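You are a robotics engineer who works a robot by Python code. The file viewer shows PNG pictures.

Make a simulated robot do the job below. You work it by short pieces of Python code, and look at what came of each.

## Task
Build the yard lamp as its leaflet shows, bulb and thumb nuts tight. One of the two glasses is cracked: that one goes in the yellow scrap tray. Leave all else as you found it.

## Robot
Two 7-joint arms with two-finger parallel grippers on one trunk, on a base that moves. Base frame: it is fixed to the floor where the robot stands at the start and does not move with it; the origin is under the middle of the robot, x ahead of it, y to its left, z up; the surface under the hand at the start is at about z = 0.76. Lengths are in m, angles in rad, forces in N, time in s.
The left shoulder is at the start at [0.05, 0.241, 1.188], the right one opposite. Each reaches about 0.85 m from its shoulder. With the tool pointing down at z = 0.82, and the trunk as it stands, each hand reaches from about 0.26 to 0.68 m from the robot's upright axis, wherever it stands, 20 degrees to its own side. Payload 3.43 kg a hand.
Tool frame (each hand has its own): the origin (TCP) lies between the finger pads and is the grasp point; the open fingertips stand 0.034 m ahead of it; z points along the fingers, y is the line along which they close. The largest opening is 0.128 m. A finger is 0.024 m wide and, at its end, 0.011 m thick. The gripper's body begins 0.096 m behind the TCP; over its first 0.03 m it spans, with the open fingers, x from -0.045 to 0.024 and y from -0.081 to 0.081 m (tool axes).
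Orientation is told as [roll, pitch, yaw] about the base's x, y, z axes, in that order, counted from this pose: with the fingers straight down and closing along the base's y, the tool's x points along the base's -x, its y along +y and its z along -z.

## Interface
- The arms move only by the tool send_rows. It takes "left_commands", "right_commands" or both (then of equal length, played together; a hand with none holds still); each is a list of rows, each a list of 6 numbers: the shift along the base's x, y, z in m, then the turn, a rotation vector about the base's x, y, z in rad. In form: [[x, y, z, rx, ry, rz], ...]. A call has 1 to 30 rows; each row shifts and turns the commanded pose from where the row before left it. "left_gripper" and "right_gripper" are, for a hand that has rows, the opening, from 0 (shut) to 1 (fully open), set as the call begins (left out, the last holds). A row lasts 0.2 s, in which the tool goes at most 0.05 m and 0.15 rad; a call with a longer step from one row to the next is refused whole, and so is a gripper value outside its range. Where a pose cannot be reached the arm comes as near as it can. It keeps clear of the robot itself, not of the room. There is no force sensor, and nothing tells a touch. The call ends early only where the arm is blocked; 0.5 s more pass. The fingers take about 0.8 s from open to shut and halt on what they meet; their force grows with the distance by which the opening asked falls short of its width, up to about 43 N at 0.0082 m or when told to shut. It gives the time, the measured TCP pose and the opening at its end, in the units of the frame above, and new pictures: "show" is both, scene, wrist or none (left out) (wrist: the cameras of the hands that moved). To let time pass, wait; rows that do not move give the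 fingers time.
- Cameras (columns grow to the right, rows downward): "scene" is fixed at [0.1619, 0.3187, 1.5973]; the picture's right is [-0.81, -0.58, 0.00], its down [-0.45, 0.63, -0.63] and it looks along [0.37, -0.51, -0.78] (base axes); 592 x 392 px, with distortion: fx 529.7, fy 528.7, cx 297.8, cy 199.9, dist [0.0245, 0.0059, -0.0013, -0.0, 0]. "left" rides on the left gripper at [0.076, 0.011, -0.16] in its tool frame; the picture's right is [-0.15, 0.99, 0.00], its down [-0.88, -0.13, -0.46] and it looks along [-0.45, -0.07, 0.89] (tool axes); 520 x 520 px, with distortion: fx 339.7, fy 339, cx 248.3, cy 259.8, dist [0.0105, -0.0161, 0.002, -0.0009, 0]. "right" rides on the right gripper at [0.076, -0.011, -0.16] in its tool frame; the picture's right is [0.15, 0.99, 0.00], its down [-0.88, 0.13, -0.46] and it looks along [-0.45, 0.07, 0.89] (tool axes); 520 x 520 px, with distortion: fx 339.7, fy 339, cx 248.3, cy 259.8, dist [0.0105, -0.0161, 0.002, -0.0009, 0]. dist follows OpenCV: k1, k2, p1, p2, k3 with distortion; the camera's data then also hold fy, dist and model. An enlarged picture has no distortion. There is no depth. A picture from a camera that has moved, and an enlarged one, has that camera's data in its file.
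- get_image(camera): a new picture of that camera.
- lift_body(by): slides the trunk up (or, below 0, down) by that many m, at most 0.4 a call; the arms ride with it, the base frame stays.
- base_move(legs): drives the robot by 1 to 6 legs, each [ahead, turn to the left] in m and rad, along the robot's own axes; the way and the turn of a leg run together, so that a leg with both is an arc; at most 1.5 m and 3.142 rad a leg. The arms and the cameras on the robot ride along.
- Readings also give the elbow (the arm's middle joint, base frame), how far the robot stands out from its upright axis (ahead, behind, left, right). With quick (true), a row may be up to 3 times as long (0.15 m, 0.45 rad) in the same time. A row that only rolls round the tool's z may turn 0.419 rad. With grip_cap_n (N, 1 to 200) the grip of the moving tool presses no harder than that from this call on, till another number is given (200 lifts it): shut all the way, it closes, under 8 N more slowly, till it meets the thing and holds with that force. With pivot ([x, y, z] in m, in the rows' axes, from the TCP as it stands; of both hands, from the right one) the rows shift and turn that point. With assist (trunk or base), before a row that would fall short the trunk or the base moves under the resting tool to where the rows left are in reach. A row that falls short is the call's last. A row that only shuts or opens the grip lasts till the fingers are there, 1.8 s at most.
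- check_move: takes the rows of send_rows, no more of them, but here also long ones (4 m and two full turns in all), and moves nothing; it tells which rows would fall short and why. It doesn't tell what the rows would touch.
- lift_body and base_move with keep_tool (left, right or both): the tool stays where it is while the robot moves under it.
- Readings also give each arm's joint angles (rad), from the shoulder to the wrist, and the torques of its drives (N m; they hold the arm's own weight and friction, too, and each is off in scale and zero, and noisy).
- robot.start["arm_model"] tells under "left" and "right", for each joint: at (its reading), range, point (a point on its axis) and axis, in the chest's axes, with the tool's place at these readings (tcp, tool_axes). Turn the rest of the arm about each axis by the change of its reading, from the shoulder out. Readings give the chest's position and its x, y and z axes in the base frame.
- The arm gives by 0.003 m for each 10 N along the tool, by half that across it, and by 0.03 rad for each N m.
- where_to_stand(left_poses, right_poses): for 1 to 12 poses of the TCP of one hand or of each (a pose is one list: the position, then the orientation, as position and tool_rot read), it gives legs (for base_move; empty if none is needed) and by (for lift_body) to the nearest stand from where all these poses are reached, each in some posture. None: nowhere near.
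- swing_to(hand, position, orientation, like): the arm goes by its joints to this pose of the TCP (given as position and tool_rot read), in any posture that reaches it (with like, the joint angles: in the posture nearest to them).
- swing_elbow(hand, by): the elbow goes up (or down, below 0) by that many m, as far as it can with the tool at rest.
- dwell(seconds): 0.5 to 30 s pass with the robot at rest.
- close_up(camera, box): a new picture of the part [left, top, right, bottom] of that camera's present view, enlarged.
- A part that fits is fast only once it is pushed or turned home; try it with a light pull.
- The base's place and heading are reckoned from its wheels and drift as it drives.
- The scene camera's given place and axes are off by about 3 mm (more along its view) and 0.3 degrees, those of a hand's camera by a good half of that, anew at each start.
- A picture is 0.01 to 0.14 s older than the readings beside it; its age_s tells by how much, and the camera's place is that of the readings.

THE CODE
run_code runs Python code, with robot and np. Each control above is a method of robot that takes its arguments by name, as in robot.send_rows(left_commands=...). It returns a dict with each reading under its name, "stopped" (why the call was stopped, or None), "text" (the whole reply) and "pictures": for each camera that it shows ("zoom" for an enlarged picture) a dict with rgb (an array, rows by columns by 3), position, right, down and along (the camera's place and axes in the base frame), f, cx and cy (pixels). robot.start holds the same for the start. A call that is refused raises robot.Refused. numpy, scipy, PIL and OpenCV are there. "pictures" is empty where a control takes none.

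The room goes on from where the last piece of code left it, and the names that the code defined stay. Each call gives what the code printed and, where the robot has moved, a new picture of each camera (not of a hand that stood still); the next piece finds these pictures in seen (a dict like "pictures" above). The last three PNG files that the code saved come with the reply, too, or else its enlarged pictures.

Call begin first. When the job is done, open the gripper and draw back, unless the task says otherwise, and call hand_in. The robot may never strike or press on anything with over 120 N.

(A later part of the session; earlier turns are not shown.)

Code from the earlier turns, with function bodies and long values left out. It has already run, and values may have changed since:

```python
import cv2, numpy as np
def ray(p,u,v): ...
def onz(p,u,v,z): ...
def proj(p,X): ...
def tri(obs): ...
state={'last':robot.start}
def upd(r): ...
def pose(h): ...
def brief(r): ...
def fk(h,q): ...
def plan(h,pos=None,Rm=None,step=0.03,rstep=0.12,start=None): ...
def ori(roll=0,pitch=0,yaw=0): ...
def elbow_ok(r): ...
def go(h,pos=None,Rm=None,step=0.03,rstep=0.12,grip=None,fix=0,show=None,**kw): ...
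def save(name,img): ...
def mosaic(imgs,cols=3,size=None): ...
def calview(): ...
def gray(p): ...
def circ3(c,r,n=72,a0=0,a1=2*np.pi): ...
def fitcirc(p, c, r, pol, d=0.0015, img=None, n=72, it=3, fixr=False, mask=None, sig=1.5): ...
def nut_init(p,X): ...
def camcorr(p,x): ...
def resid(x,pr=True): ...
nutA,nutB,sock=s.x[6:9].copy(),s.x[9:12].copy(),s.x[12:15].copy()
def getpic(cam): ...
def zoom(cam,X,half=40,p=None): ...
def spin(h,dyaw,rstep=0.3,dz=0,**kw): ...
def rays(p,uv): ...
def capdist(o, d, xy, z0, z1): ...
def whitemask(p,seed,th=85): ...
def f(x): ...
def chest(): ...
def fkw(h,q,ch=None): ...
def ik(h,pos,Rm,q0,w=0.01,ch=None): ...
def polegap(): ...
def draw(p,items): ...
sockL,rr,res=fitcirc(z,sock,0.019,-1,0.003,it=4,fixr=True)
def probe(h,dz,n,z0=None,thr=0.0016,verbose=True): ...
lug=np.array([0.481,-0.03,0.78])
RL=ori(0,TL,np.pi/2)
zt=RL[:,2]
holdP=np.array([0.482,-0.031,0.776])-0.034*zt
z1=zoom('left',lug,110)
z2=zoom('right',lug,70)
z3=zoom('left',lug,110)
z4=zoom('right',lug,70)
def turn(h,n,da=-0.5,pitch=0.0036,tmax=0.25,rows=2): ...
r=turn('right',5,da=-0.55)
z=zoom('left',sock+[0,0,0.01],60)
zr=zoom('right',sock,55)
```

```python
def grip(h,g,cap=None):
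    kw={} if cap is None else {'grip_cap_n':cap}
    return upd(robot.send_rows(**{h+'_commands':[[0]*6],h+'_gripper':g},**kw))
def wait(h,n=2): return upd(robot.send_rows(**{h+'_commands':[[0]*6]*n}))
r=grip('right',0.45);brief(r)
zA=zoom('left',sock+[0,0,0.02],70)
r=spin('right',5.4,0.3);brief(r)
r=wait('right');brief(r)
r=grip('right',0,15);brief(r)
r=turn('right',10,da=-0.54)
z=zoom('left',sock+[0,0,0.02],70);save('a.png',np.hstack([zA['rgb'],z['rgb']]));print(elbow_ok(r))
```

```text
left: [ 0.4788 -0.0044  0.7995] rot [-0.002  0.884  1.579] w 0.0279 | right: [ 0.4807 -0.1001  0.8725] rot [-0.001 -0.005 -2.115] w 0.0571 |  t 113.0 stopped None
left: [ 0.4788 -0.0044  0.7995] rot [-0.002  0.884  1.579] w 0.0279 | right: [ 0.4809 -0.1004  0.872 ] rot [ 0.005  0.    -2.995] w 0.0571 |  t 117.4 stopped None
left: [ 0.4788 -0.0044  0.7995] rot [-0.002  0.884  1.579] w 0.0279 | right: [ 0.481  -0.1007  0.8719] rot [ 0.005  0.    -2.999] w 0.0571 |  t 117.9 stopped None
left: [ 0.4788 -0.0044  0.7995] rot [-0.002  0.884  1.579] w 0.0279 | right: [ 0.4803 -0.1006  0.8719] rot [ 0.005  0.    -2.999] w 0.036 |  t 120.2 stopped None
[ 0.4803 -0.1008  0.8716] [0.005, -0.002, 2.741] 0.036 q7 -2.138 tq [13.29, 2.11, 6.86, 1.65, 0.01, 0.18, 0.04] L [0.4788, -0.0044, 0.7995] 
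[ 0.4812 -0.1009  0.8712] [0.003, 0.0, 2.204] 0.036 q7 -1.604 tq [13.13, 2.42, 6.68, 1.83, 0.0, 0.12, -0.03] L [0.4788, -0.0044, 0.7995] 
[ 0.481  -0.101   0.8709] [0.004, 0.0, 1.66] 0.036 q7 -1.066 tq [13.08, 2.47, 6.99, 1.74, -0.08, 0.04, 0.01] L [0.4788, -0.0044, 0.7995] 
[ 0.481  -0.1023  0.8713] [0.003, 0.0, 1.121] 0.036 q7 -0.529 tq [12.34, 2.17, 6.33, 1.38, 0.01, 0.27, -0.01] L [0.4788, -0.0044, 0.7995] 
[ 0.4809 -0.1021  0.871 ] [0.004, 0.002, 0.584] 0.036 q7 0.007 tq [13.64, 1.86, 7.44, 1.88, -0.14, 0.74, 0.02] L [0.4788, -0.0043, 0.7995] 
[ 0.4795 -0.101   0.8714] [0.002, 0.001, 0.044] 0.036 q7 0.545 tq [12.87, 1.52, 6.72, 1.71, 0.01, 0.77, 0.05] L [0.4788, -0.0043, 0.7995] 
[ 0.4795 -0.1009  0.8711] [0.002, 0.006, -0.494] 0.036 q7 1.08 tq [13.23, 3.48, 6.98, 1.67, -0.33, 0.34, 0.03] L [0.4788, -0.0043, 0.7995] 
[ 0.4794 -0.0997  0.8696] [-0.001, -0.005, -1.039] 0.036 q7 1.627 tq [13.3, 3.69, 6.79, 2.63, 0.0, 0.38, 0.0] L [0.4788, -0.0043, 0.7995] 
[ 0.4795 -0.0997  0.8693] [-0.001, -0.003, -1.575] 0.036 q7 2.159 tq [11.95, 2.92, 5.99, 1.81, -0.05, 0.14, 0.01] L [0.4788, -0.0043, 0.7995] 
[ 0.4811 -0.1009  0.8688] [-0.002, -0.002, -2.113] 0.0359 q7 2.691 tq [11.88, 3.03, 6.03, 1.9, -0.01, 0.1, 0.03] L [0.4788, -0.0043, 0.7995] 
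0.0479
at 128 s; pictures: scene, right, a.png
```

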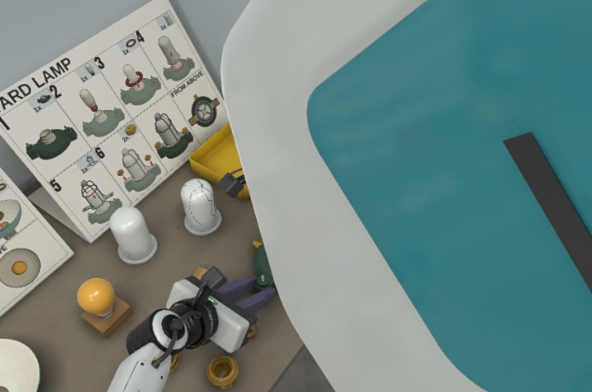

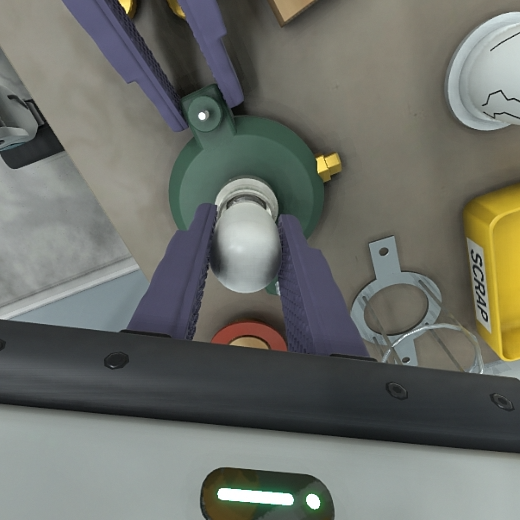

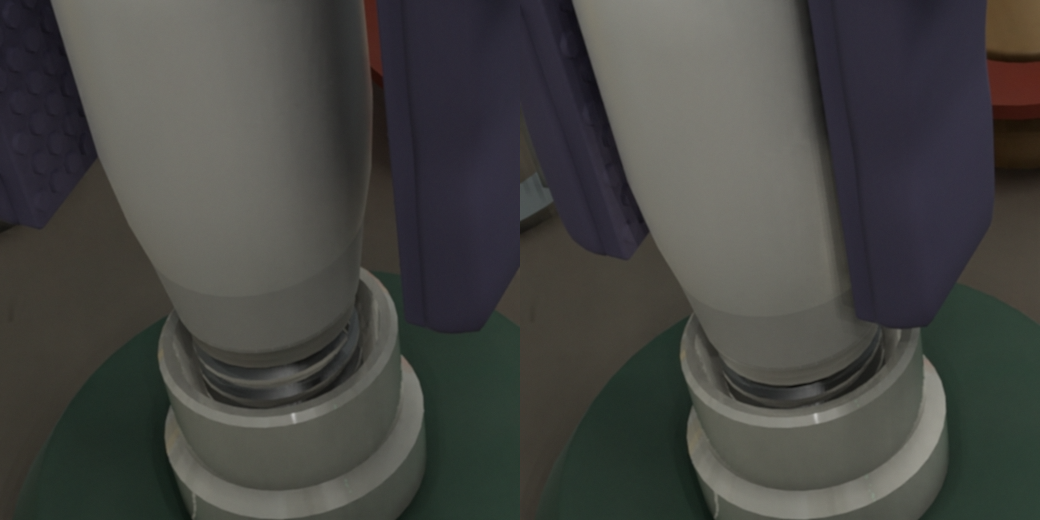

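```python
r=grip('right',0.45);brief(r)
r=spin('right',5.4,0.3);r=wait('right');brief(r)
r=grip('right',0,15);brief(r)
r=turn('right',18,da=-0.3,tmax=0.15)
z=zoom('left',sock+[0,0,0.02],70);save('a.png',z['rgb']);print(elbow_ok(r))
```

```text
left: [ 0.4788 -0.0043  0.7995] rot [0.    0.883 1.576] w 0.0279 | right: [ 0.481  -0.101   0.8686] rot [-0.001 -0.002 -2.118] w 0.0576 |  t 128.8 stopped None
left: [ 0.4803 -0.004   0.7994] rot [0.    0.883 1.576] w 0.0279 | right: [ 0.4796 -0.099   0.8688] rot [ 0.006  0.002 -2.999] w 0.0576 |  t 133.6 stopped None
left: [ 0.4803 -0.004   0.7994] rot [0.    0.883 1.576] w 0.0279 | right: [ 0.4796 -0.0993  0.8687] rot [ 0.004 -0.001 -2.999] w 0.0352 |  t 135.9 stopped None
[ 0.4796 -0.0995  0.8686] [0.005, -0.001, 2.984] 0.0349 q7 -2.377 tq [13.48, 2.15, 6.87, 1.44, -0.04, 0.07, 0.05] L [0.4803, -0.004, 0.7994] 
[ 0.4806 -0.1009  0.8682] [0.005, -0.001, 2.682] 0.0349 q7 -2.079 tq [13.13, 1.92, 6.68, 1.69, 0.0, 0.04, 0.04] L [0.4803, -0.004, 0.7994] 
[ 0.4805 -0.1009  0.868 ] [0.006, -0.003, 2.385] 0.0349 q7 -1.782 tq [13.34, 2.29, 6.81, 1.74, -0.08, 0.07, 0.02] L [0.4803, -0.004, 0.7994] 
[ 0.4805 -0.101   0.8678] [0.007, -0.002, 2.085] 0.0349 q7 -1.485 tq [13.08, 2.0, 6.65, 1.47, -0.01, 0.02, 0.03] L [0.4803, -0.004, 0.7994] 
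[ 0.4804 -0.1011  0.8677] [0.007, -0.001, 1.78] 0.0349 q7 -1.185 tq [13.18, 2.26, 6.75, 1.78, 0.0, 0.01, 0.0] L [0.4803, -0.004, 0.7994] 
[ 0.4821 -0.1005  0.8684] [0.004, -0.001, 1.484] 0.0349 q7 -0.89 tq [12.93, 2.77, 6.99, 1.97, 0.08, 0.11, 0.03] L [0.4803, -0.004, 0.7994] 
[ 0.4821 -0.1004  0.8682] [0.006, 0.004, 1.181] 0.0349 q7 -0.588 tq [13.38, 1.91, 7.02, 2.11, -0.04, 0.48, 0.03] L [0.4803, -0.004, 0.7994] 
[ 0.4819 -0.1003  0.868 ] [0.004, 0.004, 0.885] 0.0349 q7 -0.295 tq [13.81, 2.17, 6.53, 2.02, 0.09, 0.16, -0.07] L [0.4803, -0.004, 0.7994] 
[ 0.4811 -0.1004  0.8653] [0.006, 0.004, 0.588] 0.0349 q7 0.005 tq [13.13, 2.34, 6.87, 2.17, 0.14, 0.24, -0.07] L [0.4804, -0.004, 0.7994] 
[ 0.4811 -0.1003  0.8651] [0.005, 0.006, 0.285] 0.0348 q7 0.3 tq [13.44, 1.8, 7.3, 2.67, 0.18, 0.8, 0.04] L [0.4803, -0.004, 0.7994] 
[ 0.4811 -0.1002  0.8649] [0.006, 0.002, -0.017] 0.0348 q7 0.607 tq [14.39, 2.07, 7.1, 2.79, 0.13, 0.79, 0.04] L [0.4803, -0.004, 0.7994] 
[ 0.4812 -0.1002  0.8648] [0.009, 0.003, -0.308] 0.0348 q7 0.895 tq [13.69, 1.75, 7.4, 2.35, 0.17, 0.68, 0.04] L [0.4804, -0.0039, 0.7994] 
[ 0.4801 -0.1005  0.8656] [0.008, 0.002, -0.612] 0.0348 q7 1.196 tq [13.63, 2.64, 7.04, 2.19, 0.03, 0.28, 0.03] L [0.4803, -0.0039, 0.7994] 
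[ 0.4802 -0.1004  0.8655] [0.007, -0.002, -0.912] 0.0348 q7 1.497 tq [13.79, 3.58, 7.04, 2.01, -0.43, 0.31, 0.03] L [0.4804, -0.0039, 0.7994] 
[ 0.4803 -0.1003  0.8653] [0.006, -0.004, -1.21] 0.0348 q7 1.799 tq [13.22, 3.67, 7.05, 2.29, -0.17, 0.37, 0.04] L [0.4803, -0.0039, 0.7994] 
[ 0.4805 -0.1004  0.8651] [0.005, 0.0, -1.515] 0.0351 q7 2.096 tq [13.42, 3.79, 7.04, 2.47, -0.06, 0.31, 0.12] L [0.4804, -0.0039, 0.7994] 
[ 0.4804 -0.0999  0.8648] [0.01, 0.004, -1.806] 0.0351 q7 2.391 tq [12.63, 4.28, 6.74, 2.12, 0.06, -0.14, 0.23] L [0.4805, -0.0039, 0.7994] 
0.04730000000000001
at 149 s; pictures: scene, right, a.png
```

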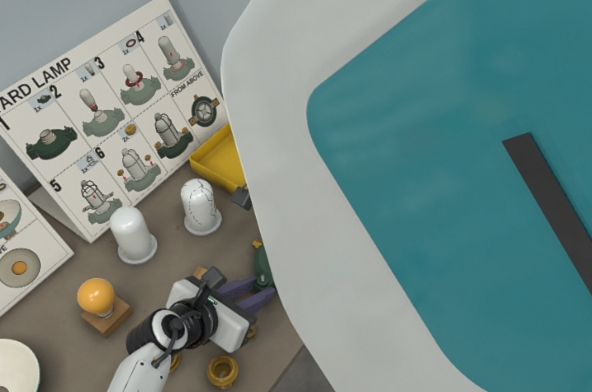

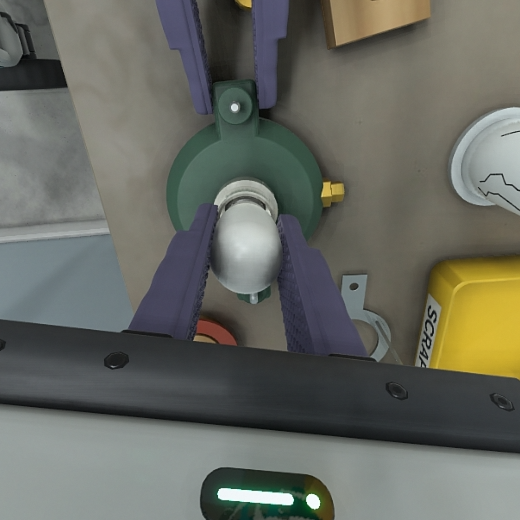

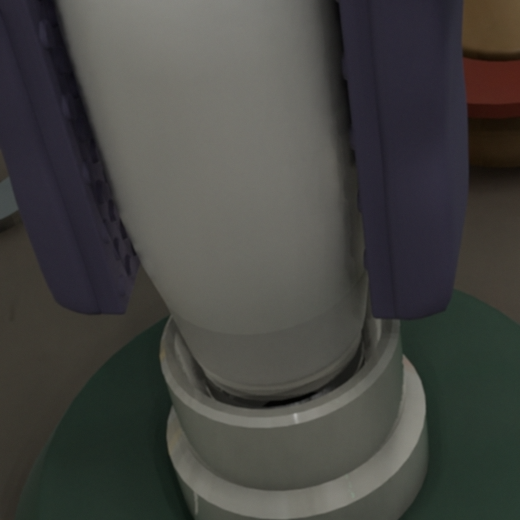

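```python
def tq7(h,n=3):
    return np.mean([upd(robot.send_rows(**{h+'_commands':[[0]*6]}))[h+'_joint torques'][6] for i in range(n)])
def tighten(h,n,da=-0.08,tmax=0.5):
    for k in range(n):
        r=upd(robot.send_rows(**{h+'_commands':[[0,0,0,0,0,da]]}));t1=r[h+'_joint torques'][6]
        t=tq7(h,2);r=state['last']
        print(r[h+'_position'],r[h+'_tool_rot'],r[h+'_width'],'q7',r[h+'_joint angles'][6],'t',t1,round(t,3),'L',r['left_position'],r['left_width'],r['stopped'] or '')
        if abs(t)>tmax or r['stopped']:break
print(tq7('right'))
tighten('right',6)
z=zoom('left',sock+[0,0,0.02],70);save('a.png',z['rgb'])
```

```text
0.17666666666666667
[0.4801, -0.1, 0.8655] [0.008, 0.001, -1.883] 0.0351 q7 2.466 t 0.35 0.28 L [0.4806, -0.0038, 0.7994] 0.0279 
[0.4801, -0.0997, 0.8656] [0.013, 0.002, -1.967] 0.035 q7 2.553 t 0.28 0.21 L [0.4807, -0.0038, 0.7994] 0.0279 
[0.4802, -0.0996, 0.8657] [0.006, 0.0, -2.041] 0.0347 q7 2.621 t 0.29 0.245 L [0.4807, -0.0038, 0.7994] 0.0279 
[0.4801, -0.0997, 0.8656] [0.003, -0.001, -2.128] 0.0341 q7 2.705 t 0.24 0.0 L [0.4806, -0.0038, 0.7994] 0.0279 
[0.4802, -0.0995, 0.8656] [-0.002, -0.004, -2.202] 0.0344 q7 2.773 t 0.4 0.35 L [0.4806, -0.0038, 0.7994] 0.0279 
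[0.4801, -0.0995, 0.8656] [-0.008, 0.0, -2.279] 0.0347 q7 2.847 t 0.41 0.315 L [0.4807, -0.0038, 0.7994] 0.0279
at 157 s; pictures: scene, right, a.png
```

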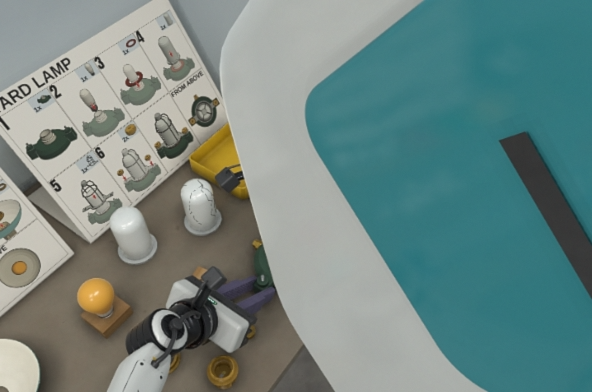

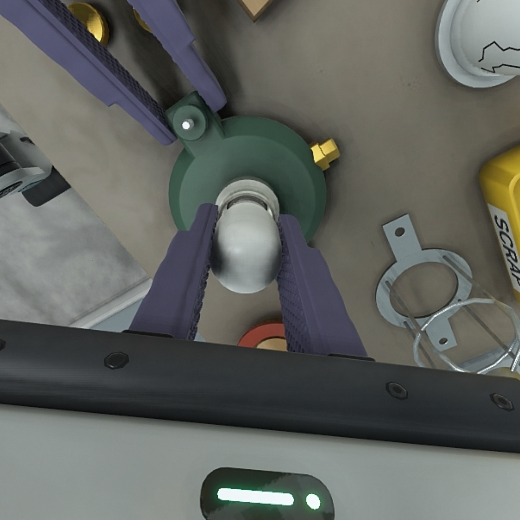

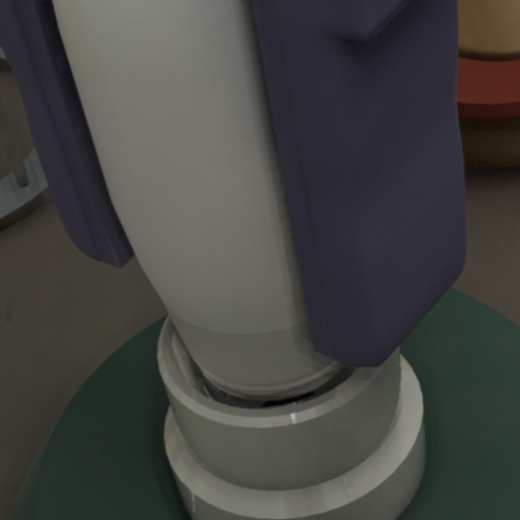

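```python
r=grip('right',0.45);r=spin('right',1.1,0.3);r=wait('right');brief(r)
zA=zoom('left',sock+[0,0,0.0],44)
r=grip('right',0,26);brief(r)
tighten('right',7,tmax=0.6)
zB=zoom('left',sock+[0,0,0.0],44);save('a.png',np.hstack([zA['rgb'],zB['rgb']]))
```

```text
left: [ 0.4806 -0.0038  0.7994] rot [-0.002  0.883  1.574] w 0.0279 | right: [ 0.4806 -0.0997  0.8653] rot [ 0.004  0.    -1.194] w 0.0575 |  t 159.1 stopped None
left: [ 0.4805 -0.0038  0.7994] rot [-0.002  0.883  1.575] w 0.0279 | right: [ 0.4802 -0.0998  0.8652] rot [ 0.002  0.    -1.196] w 0.0351 |  t 160.5 stopped None
[0.4801, -0.0995, 0.8652] [0.001, -0.002, -1.254] 0.0353 q7 1.836 t 0.72 0.69 L [0.4808, -0.0038, 0.7994] 0.0279
at 162 s; pictures: scene, right, a.png
```

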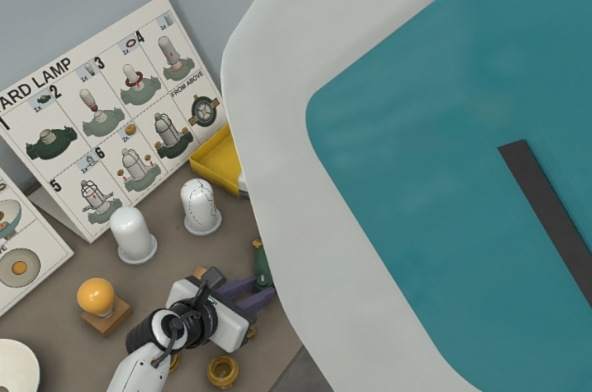

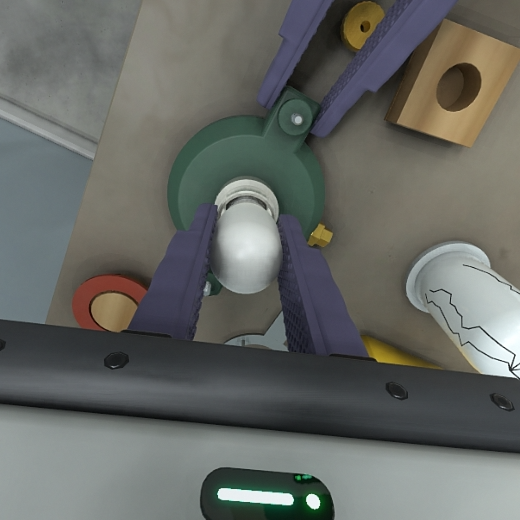

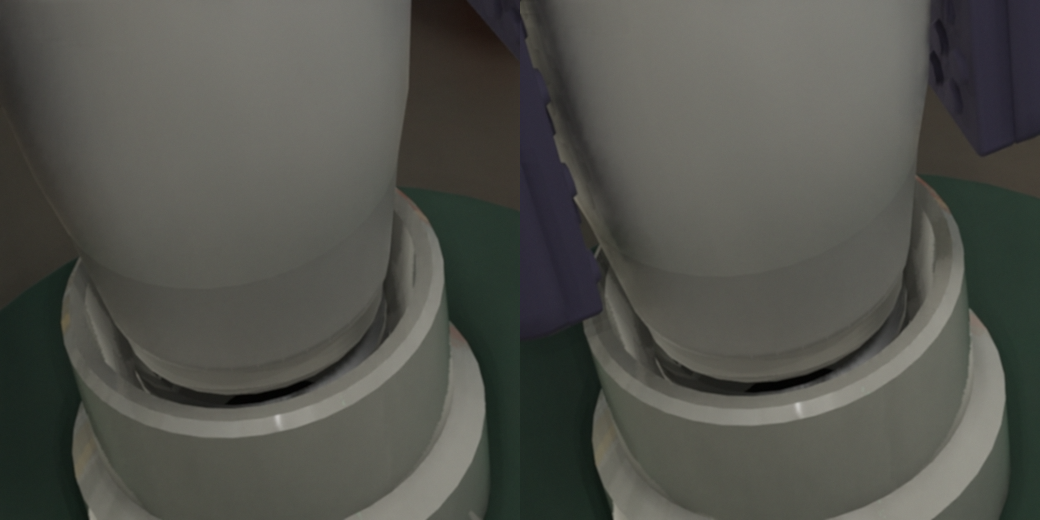

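```python
r=grip('right',0.5);brief(r)
r=go('right',[0.4805,-0.1,0.96],step=0.02);brief(r)
r=grip('left',0.4);
r=go('left',pose('left')[0]-0.04*zt+[0,0,0.005],step=0.015)
r=go('left',[0.475,0.07,0.88],ori(0,1.1,1.57),step=0.02);brief(r);print(polegap())
r=go('right',[0.45,-0.16,0.95],ori(0,0,-1.57),step=0.02);brief(r);print(elbow_ok(r),r['right_elbow'],r['stands out'])
gask=np.array([0.427,-0.241,0.784])
G1=zoom('right',gask,65);GL=zoom('left',gask,50)
save('a.png',np.hstack([G1['rgb'],GL['rgb']]))
```

```text
left: [ 0.4807 -0.0038  0.7994] rot [-0.001  0.883  1.574] w 0.0279 | right: [ 0.4802 -0.0996  0.8651] rot [ 0.002 -0.001 -1.271] w 0.0645 |  t 162.4 stopped None
left: [ 0.4805 -0.0038  0.7994] rot [-0.001  0.883  1.574] w 0.0279 | right: [ 0.4813 -0.1015  0.9606] rot [ 0.002 -0.001 -1.271] w 0.0645 |  t 163.9 stopped None
left: [0.4761 0.07   0.8796] rot [0.007 1.093 1.585] w 0.0507 | right: [ 0.4813 -0.1016  0.9603] rot [ 0.002 -0.001 -1.271] w 0.0645 |  t 166.9 stopped None
0.10800845095571389
left: [0.476  0.0699 0.8794] rot [0.009 1.096 1.583] w 0.0507 | right: [ 0.4515 -0.1591  0.948 ] rot [-0.002  0.006 -1.568] w 0.0645 |  t 168.3 stopped None
0.009899999999999964 [0.1771, -0.2851, 1.1738] [0.535, 0.28, 0.371, 0.58]
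at 168 s; pictures: scene, right, left, a.png
```

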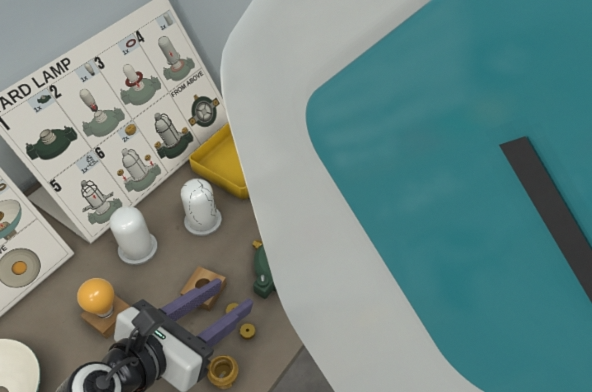

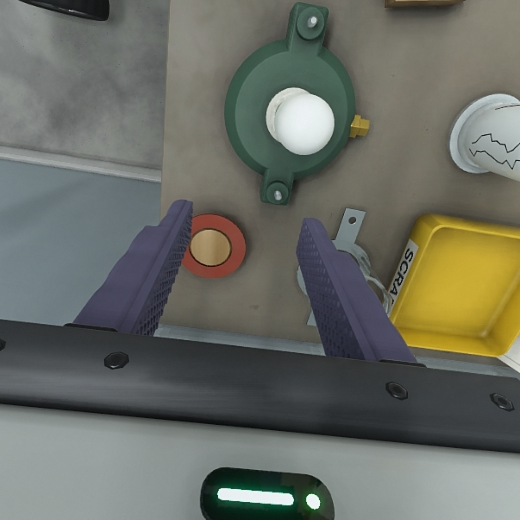

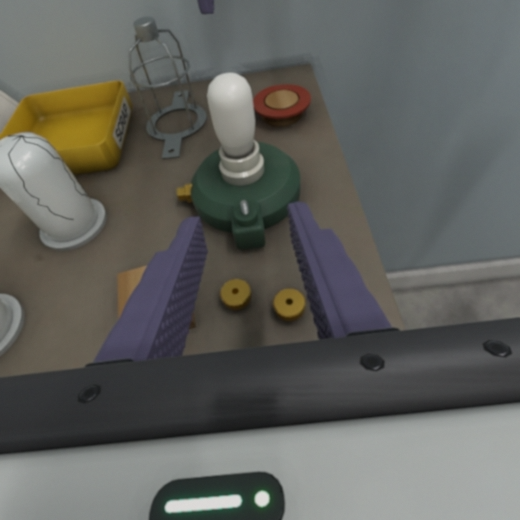

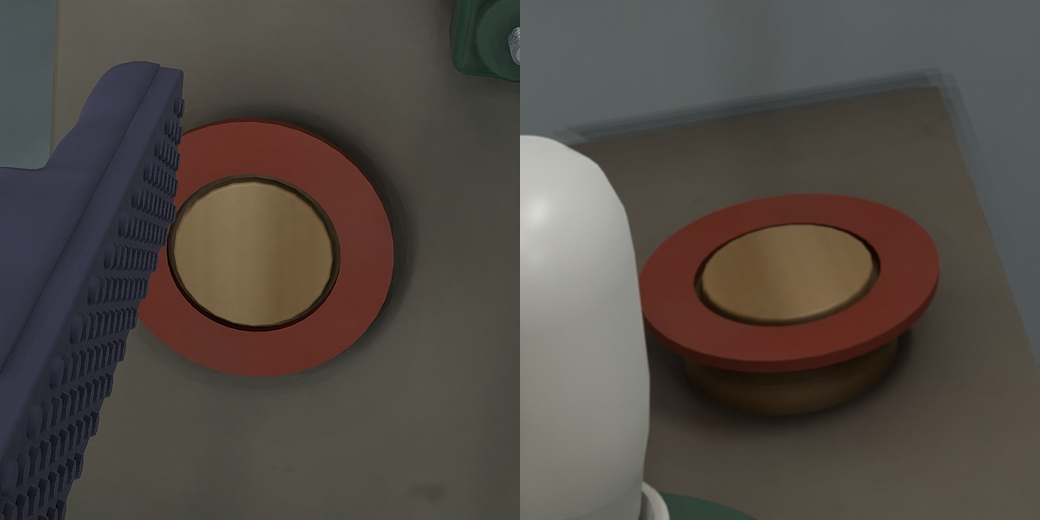

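```python
print('corner',onz(GL,940-520,88,0.76))
WALL=-0.37
def wallgap():
    r=state['last'];x,y,th=r['robot x, y, heading']
    return y-r['stands out'][3]+th*0.2-WALL
print(wallgap())
r=upd(robot.swing_elbow(hand='right',by=-0.08));brief(r);print(r['right_elbow'],r['right_joint angles'],wallgap())
def gor(pos=None,Rm=None,step=0.015,rstep=0.1,chunk=2,tuck=-0.04,mn=0.035,**kw):
    rows=plan('right',pos,Rm,step,rstep)
    for i in range(0,len(rows),chunk):
        if wallgap()<mn:
            upd(robot.swing_elbow(hand='right',by=tuck));print('tuck ->',round(wallgap(),3))
            if wallgap()<0.018: print('TOO NEAR WALL');return state['last']
        r=upd(robot.send_rows(right_commands=rows[i:i+chunk],**kw))
        if r['stopped']: print('STOPPED',r['stopped']);return r
    print('gap',round(wallgap(),3),r['right_elbow'],r['right_joint angles'])
    return r
r=gor([0.432,-0.22,0.92],ori(0,0,-1.57),right_gripper=0.75);brief(r)
G2=zoom('right',gask,65);save('a.png',G2['rgb'])
```

```text
corner [ 0.367  -0.3645  0.76  ]
0.02140000000000003
left: [0.4758 0.0709 0.8801] rot [0.006 1.093 1.58 ] w 0.0507 | right: [ 0.4511 -0.1593  0.9498] rot [-0.002  0.006 -1.566] w 0.0645 |  t 169.7 stopped None
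[0.183, -0.2596, 1.0984] [0.771, 0.958, -0.579, 1.698, 1.169, -1.887, 1.977] 0.040399999999999936
tuck -> 0.047
tuck -> 0.049
gap 0.039 [0.1437, -0.2604, 1.075] [0.525, 0.969, -0.309, 1.646, 1.056, -1.871, 1.777]
left: [0.4758 0.0709 0.8801] rot [0.008 1.092 1.583] w 0.0507 | right: [ 0.4298 -0.2196  0.9195] rot [ 0.002 -0.003 -1.572] w 0.0963 |  t 173.7 stopped None
at 174 s; pictures: scene, right, a.png
```

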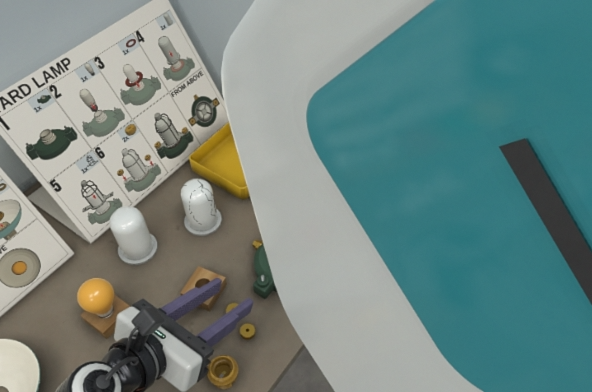

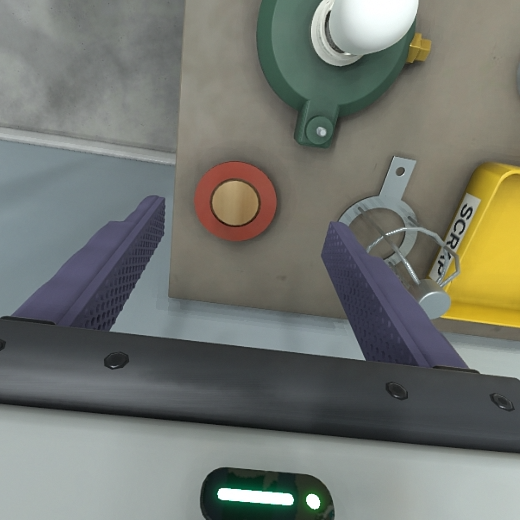

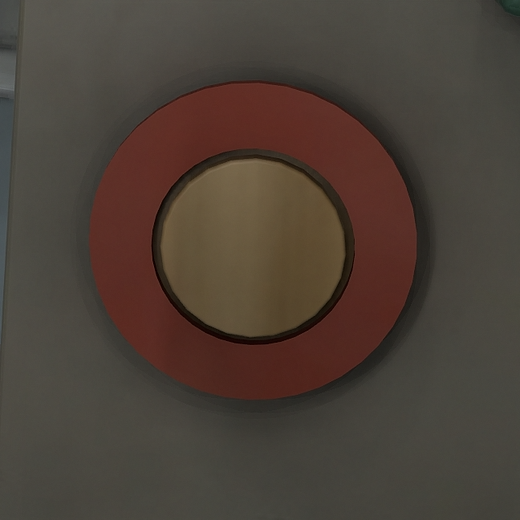

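```python
def redness(p):
    im=p['rgb'].astype(float);return im[...,0]-im[...,1]
for zz in (0.780,0.783,0.786):
    print('z',zz)
    for nm,p,uv in (('G1',G1,(254,250)),('G2',G2,(254,243)),('GL',GL,(790-520,275))):
        c=onz(p,*uv,zz)
        ci,ri,res=fitcirc(p,c,0.022,1,0.002,img=redness(p)-0.0*gray(p),it=4)
        co,ro,res2=fitcirc(p,c,0.037,-1,0.003,img=redness(p),it=4)
        print(nm,ci*1000,round(ri*1000,2),round(res*1000,3),'|',co*1000,round(ro*1000,2),round(res2*1000,3))
# collar of the socket
pl=zoom('left',sock-[0,0,0.01],50)
save('a.png',draw(pl,[(circ3(sockL,0.019),(255,0,0)),(circ3(sockL-[0,0,0.015],0.0215),(0,255,0)),(circ3(sockL-[0,0,0.028],0.0215),(0,255,255))]))
```

```text
z 0.78
G1 [ 424.6434 -241.2182  780.    ] 23.24 0.061 | [ 424.4175 -240.8886  780.    ] 37.76 0.124
G2 [ 424.3208 -239.8948  780.    ] 23.19 0.039 | [ 424.2952 -239.7761  780.    ] 37.47 0.049
GL [ 426.2073 -243.0496  780.    ] 23.18 0.106 | [ 426.2491 -243.0806  780.    ] 37.42 0.094
z 0.783
G1 [ 424.8012 -239.7859  783.    ] 23.03 0.056 | [ 424.5794 -239.4491  783.    ] 37.42 0.126
G2 [ 424.3024 -238.928   783.    ] 22.95 0.039 | [ 424.2803 -238.8116  783.    ] 37.09 0.051
GL [ 426.6833 -237.798   783.    ] 22.89 0.102 | [ 426.7299 -237.8314  783.    ] 36.95 0.094
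z 0.786
G1 [ 424.9581 -238.3538  786.    ] 22.82 0.057 | [ 424.7332 -238.0247  786.    ] 37.08 0.123
G2 [ 424.2862 -237.9623  786.    ] 22.72 0.039 | [ 424.2603 -237.844   786.    ] 36.72 0.047
GL [ 427.162  -232.5471  786.    ] 22.6 0.103 | [ 427.2057 -232.5799  786.    ] 36.49 0.088
at 174 s; pictures: a.png
```

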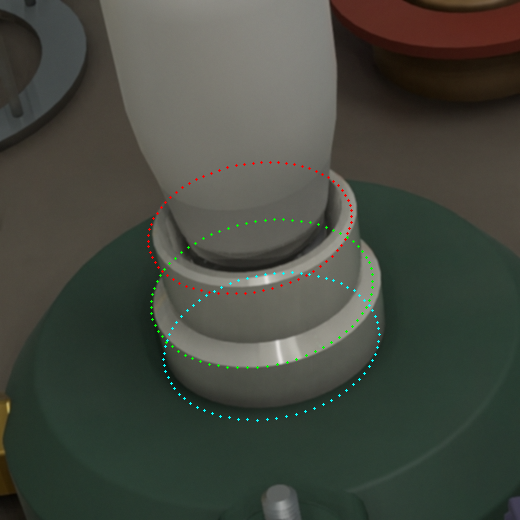

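```python
gask=np.array([0.4244,-0.2392,0.783])
r=gor([gask[0],gask[1],0.86],ori(0,0,-np.pi/2));brief(r)
r=gor([gask[0],gask[1],0.822],ori(0,0,-np.pi/2));brief(r)
def tool_pts(h,pts):
    t,Rm=pose(h);return t+np.array(pts)@Rm.T
G3=zoom('right',gask,110);GL=zoom('left',gask,50)
c,ri,res=fitcirc(G3,gask,0.023,1,0.002,img=redness(G3),it=4);print(c,ri,res,'rel',c-pose('right')[0])
w=state['last']['right_width']/2
tips=tool_pts('right',[[x,s*w,0.034] for s in(-1,1) for x in np.linspace(-0.012,0.012,9)])
save('a.png',np.hstack([draw(G3,[(tips,(0,255,0))]),draw(GL,[(tips+[0.002,0.002,0],(0,255,0))])]))
```

```text
tuck -> 0.058
gap 0.055 [0.1315, -0.2473, 1.0466] [0.379, 0.897, -0.215, 1.557, 0.934, -1.77, 1.653]
left: [0.4758 0.0709 0.88  ] rot [0.008 1.092 1.583] w 0.0507 | right: [ 0.4251 -0.2392  0.8603] rot [ 0.002 -0.001 -1.572] w 0.0963 |  t 176.8 stopped None
gap 0.062 [0.125, -0.2431, 1.0357] [0.342, 0.862, -0.237, 1.499, 0.892, -1.684, 1.627]
left: [0.4758 0.071  0.8799] rot [0.008 1.092 1.583] w 0.0507 | right: [ 0.4256 -0.2394  0.8227] rot [ 0.    -0.001 -1.572] w 0.0963 |  t 178.3 stopped None
[ 0.4251 -0.2386  0.783 ] 0.022969303310177366 4.5328237190958576e-05 rel [-0.0005  0.0008 -0.0397]
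at 178 s; pictures: scene, right, a.png
```

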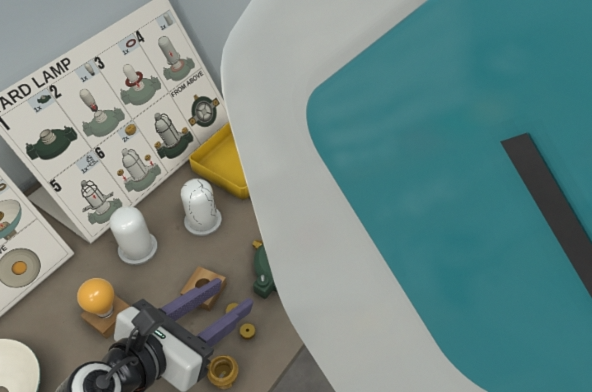

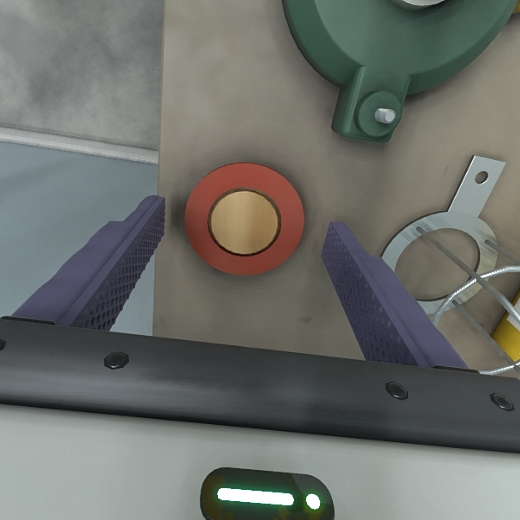

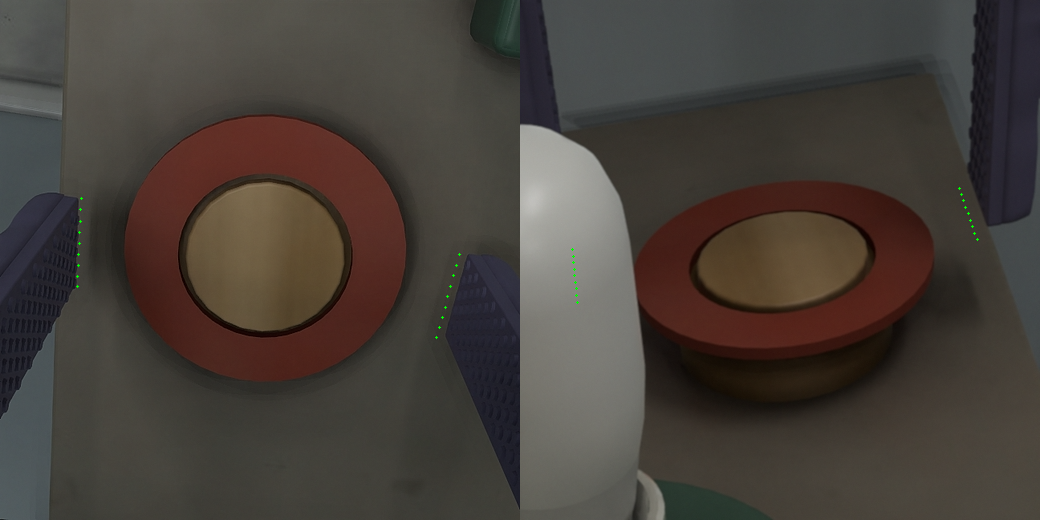

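```python
r=upd(robot.send_rows(right_commands=[[-0.0005,0.0004,-0.0065,0,0,0]]*2+[[0]*6]));brief(r)
r=grip('right',0,15);brief(r)
G4=zoom('right',gask,110);GL=zoom('left',gask,50)
r=upd(robot.send_rows(right_commands=[[0,0,0.006,0,0,0]]*4));brief(r);print(wallgap())
G5=zoom('right',gask+[0,0,0.024],110);GL2=zoom('left',gask+[0,0,0.024],50)
save('a.png',mosaic([G4['rgb'],GL['rgb'],G5['rgb'],GL2['rgb']],2))
```

```text
left: [0.4758 0.071  0.8799] rot [0.008 1.092 1.583] w 0.0507 | right: [ 0.4237 -0.2392  0.8088] rot [ 0.002 -0.003 -1.574] w 0.0963 |  t 179.0 stopped None
left: [0.4758 0.071  0.88  ] rot [0.008 1.092 1.583] w 0.0507 | right: [ 0.4253 -0.2395  0.8083] rot [ 0.002 -0.003 -1.572] w 0.0725 |  t 181.6 stopped None
left: [0.4758 0.071  0.8799] rot [0.008 1.092 1.583] w 0.0507 | right: [ 0.4244 -0.2396  0.8314] rot [ 0.002 -0.003 -1.572] w 0.0725 |  t 182.9 stopped None
0.060399999999999954
at 183 s; pictures: scene, right, a.png
```

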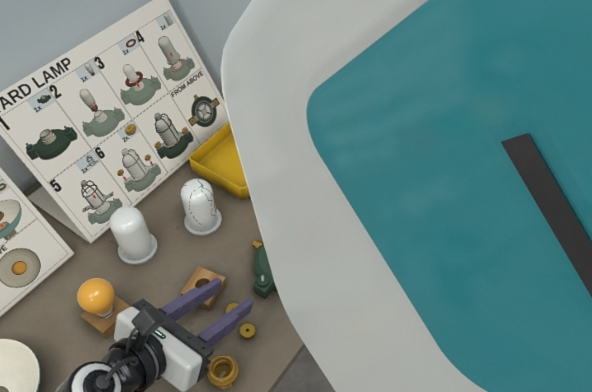

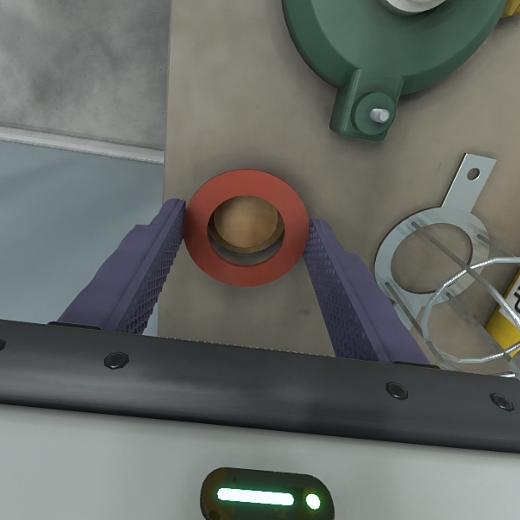

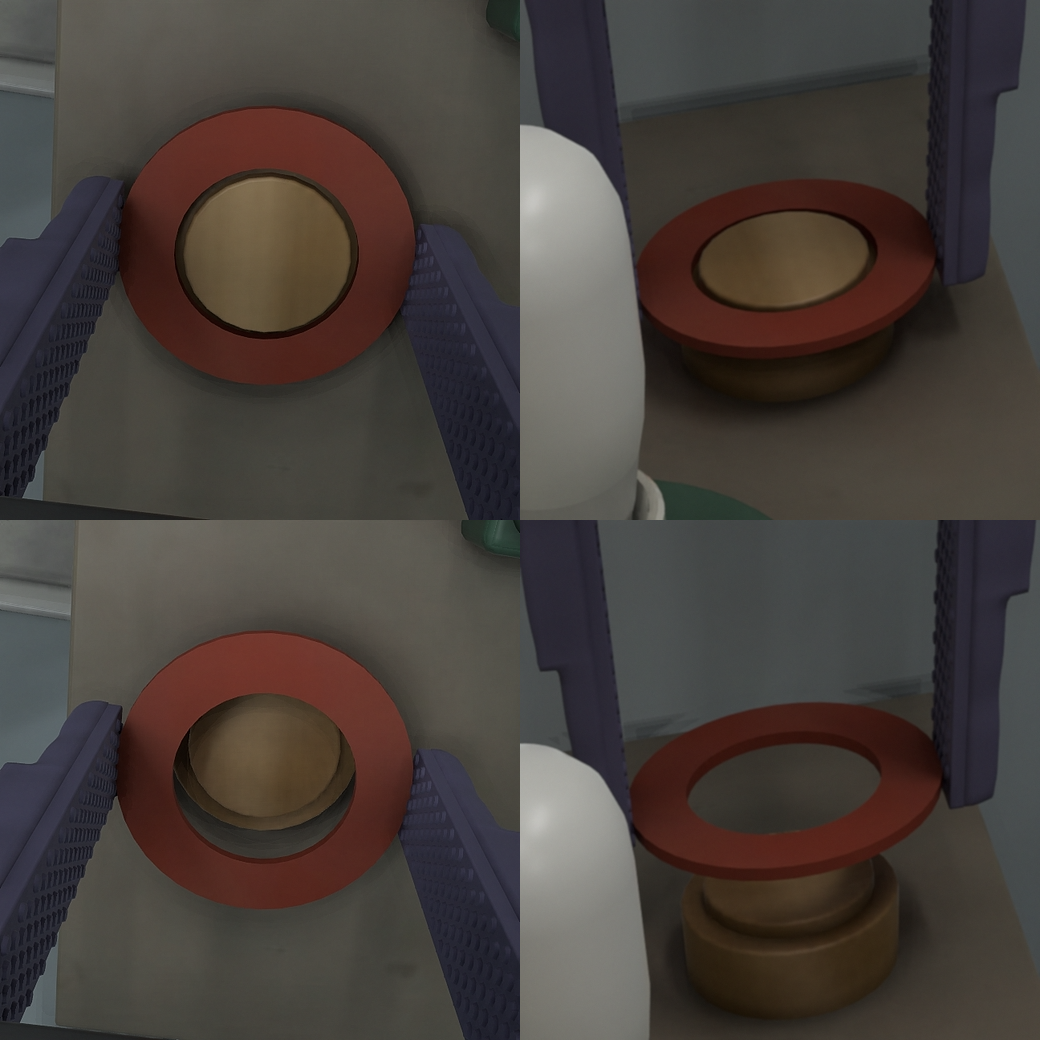

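```python
t,Rm=pose('right')
c,ri,res=fitcirc(G5,t-[0,0,0.0255],0.023,1,0.002,img=redness(G5),it=4);c2,ro,res2=fitcirc(G5,t-[0,0,0.0255],0.037,-1,0.002,img=redness(G5),it=4)
print('in hand',Rm.T@(c-t),ri,Rm.T@(c2-t),ro)
r=gor([0.43,-0.20,0.935],ori(0,0,-np.pi/2),step=0.02);brief(r)
r=gor([sock[0],sock[1],0.935],ori(0,0,-np.pi/2),step=0.02);brief(r)
Z1=zoom('right',sock+[0,0,0.04],110);ZL=zoom('left',sock+[0,0,0.04],85)
t,Rm=pose('right')
save('a.png',np.hstack([draw(Z1,[(circ3(sock,0.019),(255,0,0)),(circ3([sock[0],sock[1],0.792],0.022),(0,255,0))]),ZL['rgb']]))
```

```text
in hand [0.0008 0.0006 0.0255] 0.02265269831903195 [0.0002 0.0007 0.0255] 0.03762815292391272
gap 0.026 [0.1475, -0.271, 1.0999] [0.614, 1.042, -0.452, 1.712, 1.169, -1.841, 1.89]
left: [0.4758 0.0711 0.88  ] rot [0.008 1.092 1.583] w 0.0507 | right: [ 0.43   -0.1975  0.9367] rot [-0.003  0.001 -1.573] w 0.0725 |  t 185.4 stopped None
tuck -> 0.049
gap 0.066 [0.2216, -0.2341, 1.0962] [0.897, 0.831, -0.77, 1.632, 1.141, -1.841, 2.091]
left: [0.4759 0.071  0.8799] rot [0.008 1.092 1.583] w 0.0507 | right: [ 0.481  -0.1031  0.9341] rot [-0.003  0.002 -1.572] w 0.0725 |  t 188.8 stopped None
at 189 s; pictures: scene, right, a.png
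```

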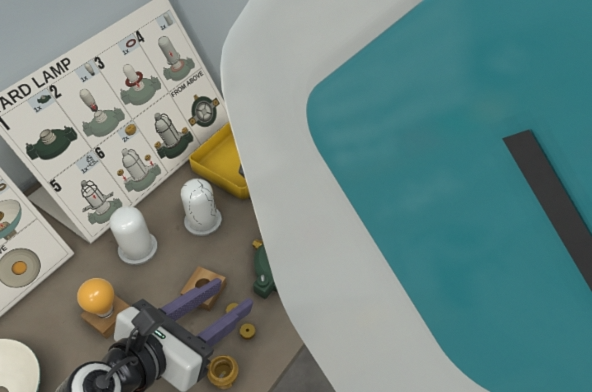

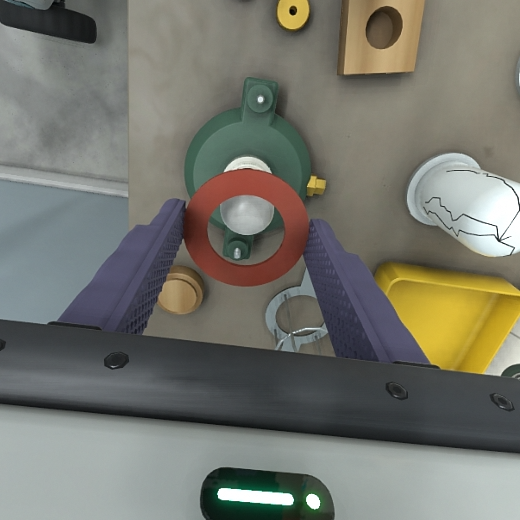

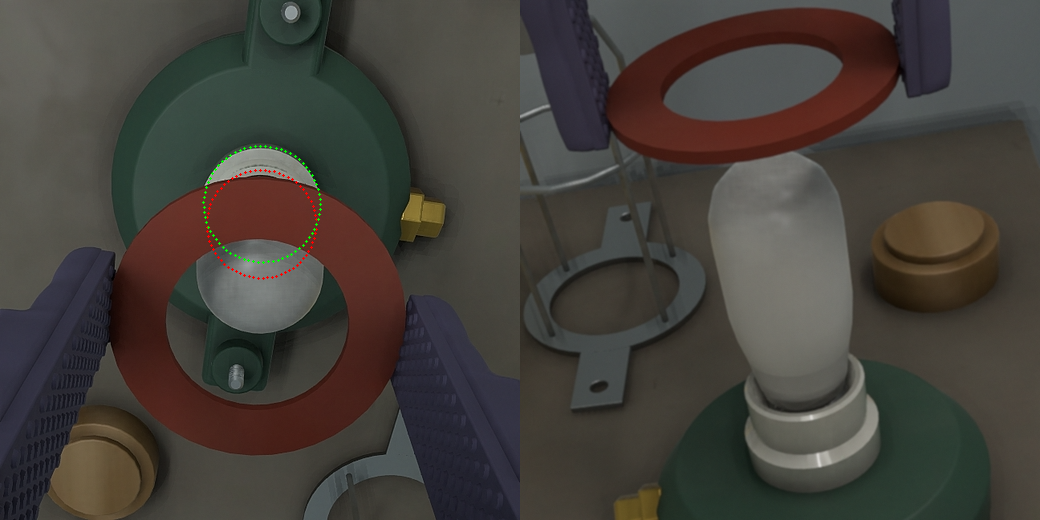

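```python
tg=np.array([0.4806,-0.1012])
r=gor([*tg,0.925],ori(0,0,-np.pi/2));brief(r)
r=gor([*tg,0.87],ori(0,0,-np.pi/2),step=0.01,chunk=6);brief(r)
r=gor([*tg,0.853],ori(0,0,-np.pi/2),step=0.006,chunk=6);brief(r)
Z1=zoom('right',sock,90);ZL=zoom('left',sock+[0,0,0.0],60)
save('a.png',np.hstack([draw(Z1,[(circ3(sock,0.019),(255,0,0)),(circ3([sock[0],sock[1],0.792],0.022),(0,255,0))]),ZL['rgb']]))
```

```text
gap 0.067 [0.2165, -0.2299, 1.0948] [0.881, 0.827, -0.775, 1.628, 1.129, -1.822, 2.091]
left: [0.4758 0.071  0.8799] rot [0.008 1.092 1.583] w 0.0507 | right: [ 0.4796 -0.1013  0.9244] rot [-0.003  0.002 -1.57 ] w 0.0725 |  t 189.4 stopped None
gap 0.072 [0.2085, -0.2242, 1.0769] [0.794, 0.806, -0.806, 1.581, 1.056, -1.705, 2.065]
left: [0.4758 0.071  0.88  ] rot [0.008 1.092 1.583] w 0.0507 | right: [ 0.4804 -0.1003  0.8696] rot [ 0.003 -0.004 -1.57 ] w 0.0725 |  t 191.0 stopped None
gap 0.075 [0.2078, -0.2196, 1.0695] [0.773, 0.796, -0.815, 1.553, 1.037, -1.67, 2.051]
left: [0.4758 0.071  0.88  ] rot [0.008 1.092 1.583] w 0.0507 | right: [ 0.4822 -0.1017  0.8547] rot [ 0.003 -0.005 -1.572] w 0.0724 |  t 192.1 stopped None
at 192 s; pictures: scene, right, a.png
```

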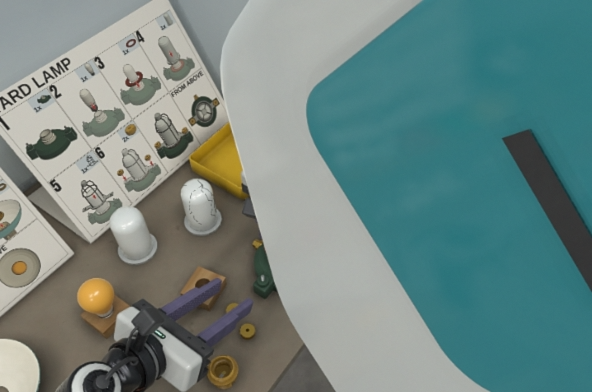

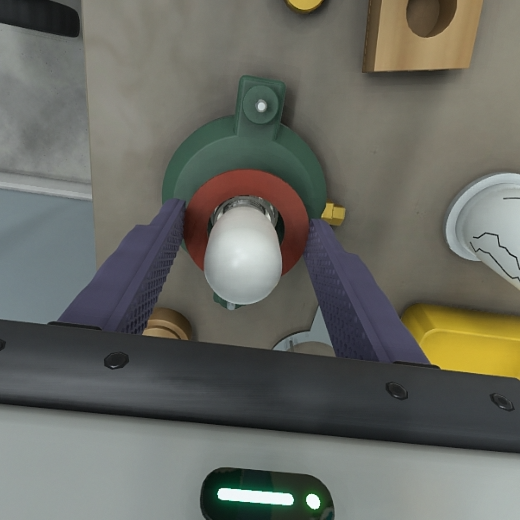

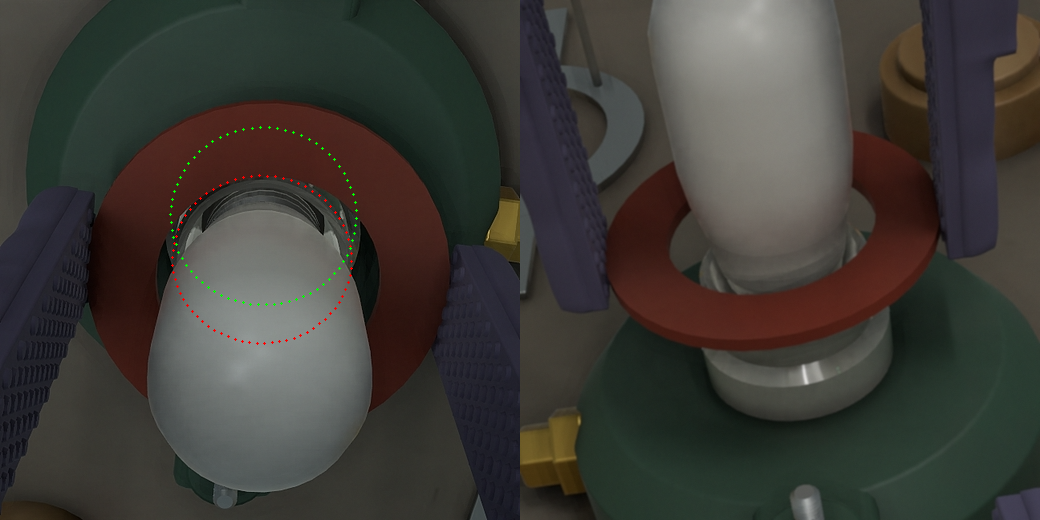

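```python
r=upd(robot.send_rows(right_commands=[[-0.0006,0.0,-0.005,0,0,0],[0,0,-0.005,0,0,0],[0,0,-0.005,0,0,0],[0]*6]));brief(r)
zc=probe('right',-0.002,6,z0=0.8385)
Z1=zoom('right',sock,90);ZL=zoom('left',sock-[0,0,0.015],60)
save('a.png',np.hstack([Z1['rgb'],ZL['rgb']]))
```

```text
left: [0.4758 0.071  0.8799] rot [0.008 1.092 1.583] w 0.0507 | right: [ 0.4811 -0.1004  0.8396] rot [ 0.003 -0.005 -1.57 ] w 0.0724 |  t 193.1 stopped None
0.8365 [ 0.4818 -0.1022  0.8375] err 1.0 [0.005, -0.004, -1.57] 0.0724 [12.32, 4.65, 5.61, 3.49] 
0.8345 [ 0.4817 -0.1019  0.8356] err 1.1 [0.003, -0.004, -1.57] 0.0724 [12.29, 5.3, 5.62, 4.08] 
0.8325 [ 0.4806 -0.1011  0.8326] err 0.1 [0.003, -0.004, -1.57] 0.0724 [13.43, 5.36, 5.87, 2.94] 
0.8305 [ 0.4818 -0.1017  0.8321] err 1.6 [-0.001, 0.001, -1.569] 0.0725 [12.47, 5.44, 5.79, 2.78] 
0.8285 [ 0.4812 -0.0988  0.83  ] err 1.5 [-0.001, 0.001, -1.57] 0.0724 [11.98, 5.21, 5.45, 3.53] 
0.8265 [ 0.4816 -0.1005  0.8296] err 3.1 [-0.001, 0.001, -1.57] 0.0724 [12.57, 5.68, 5.37, 3.14]
at 197 s; pictures: scene, right, a.png
```

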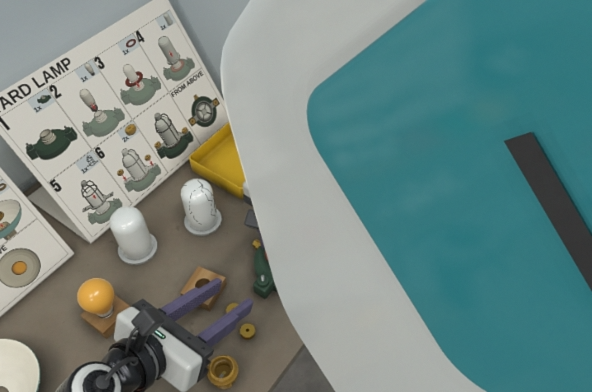

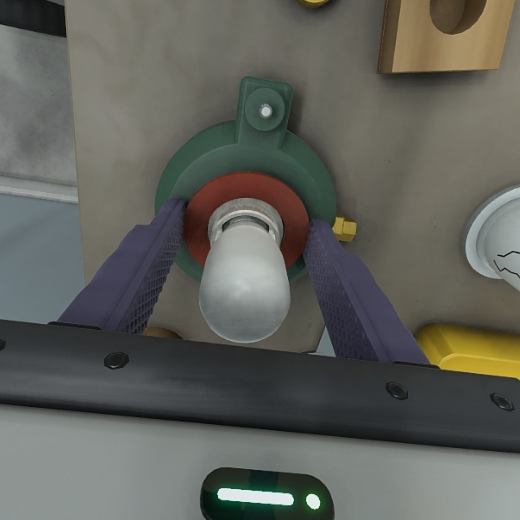

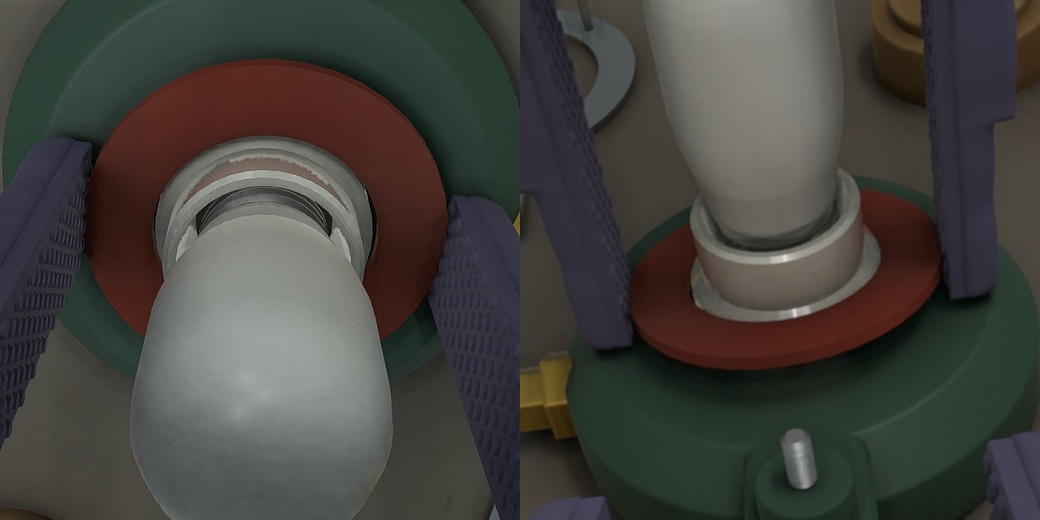

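```python
r=upd(robot.send_rows(right_commands=[[0,0,0.002,0,0,0]]))
r=grip('right',0.68);r=wait('right',3);brief(r)
Z1=zoom('right',sock,90);ZL=zoom('left',sock-[0,0,0.015],60)
save('a.png',np.hstack([Z1['rgb'],ZL['rgb']]))
```

```text
left: [0.4758 0.071  0.8799] rot [0.009 1.09  1.582] w 0.0507 | right: [ 0.482  -0.1004  0.8295] rot [-0.003  0.001 -1.57 ] w 0.0875 |  t 198.7 stopped None
at 199 s; pictures: scene, right, a.png
```

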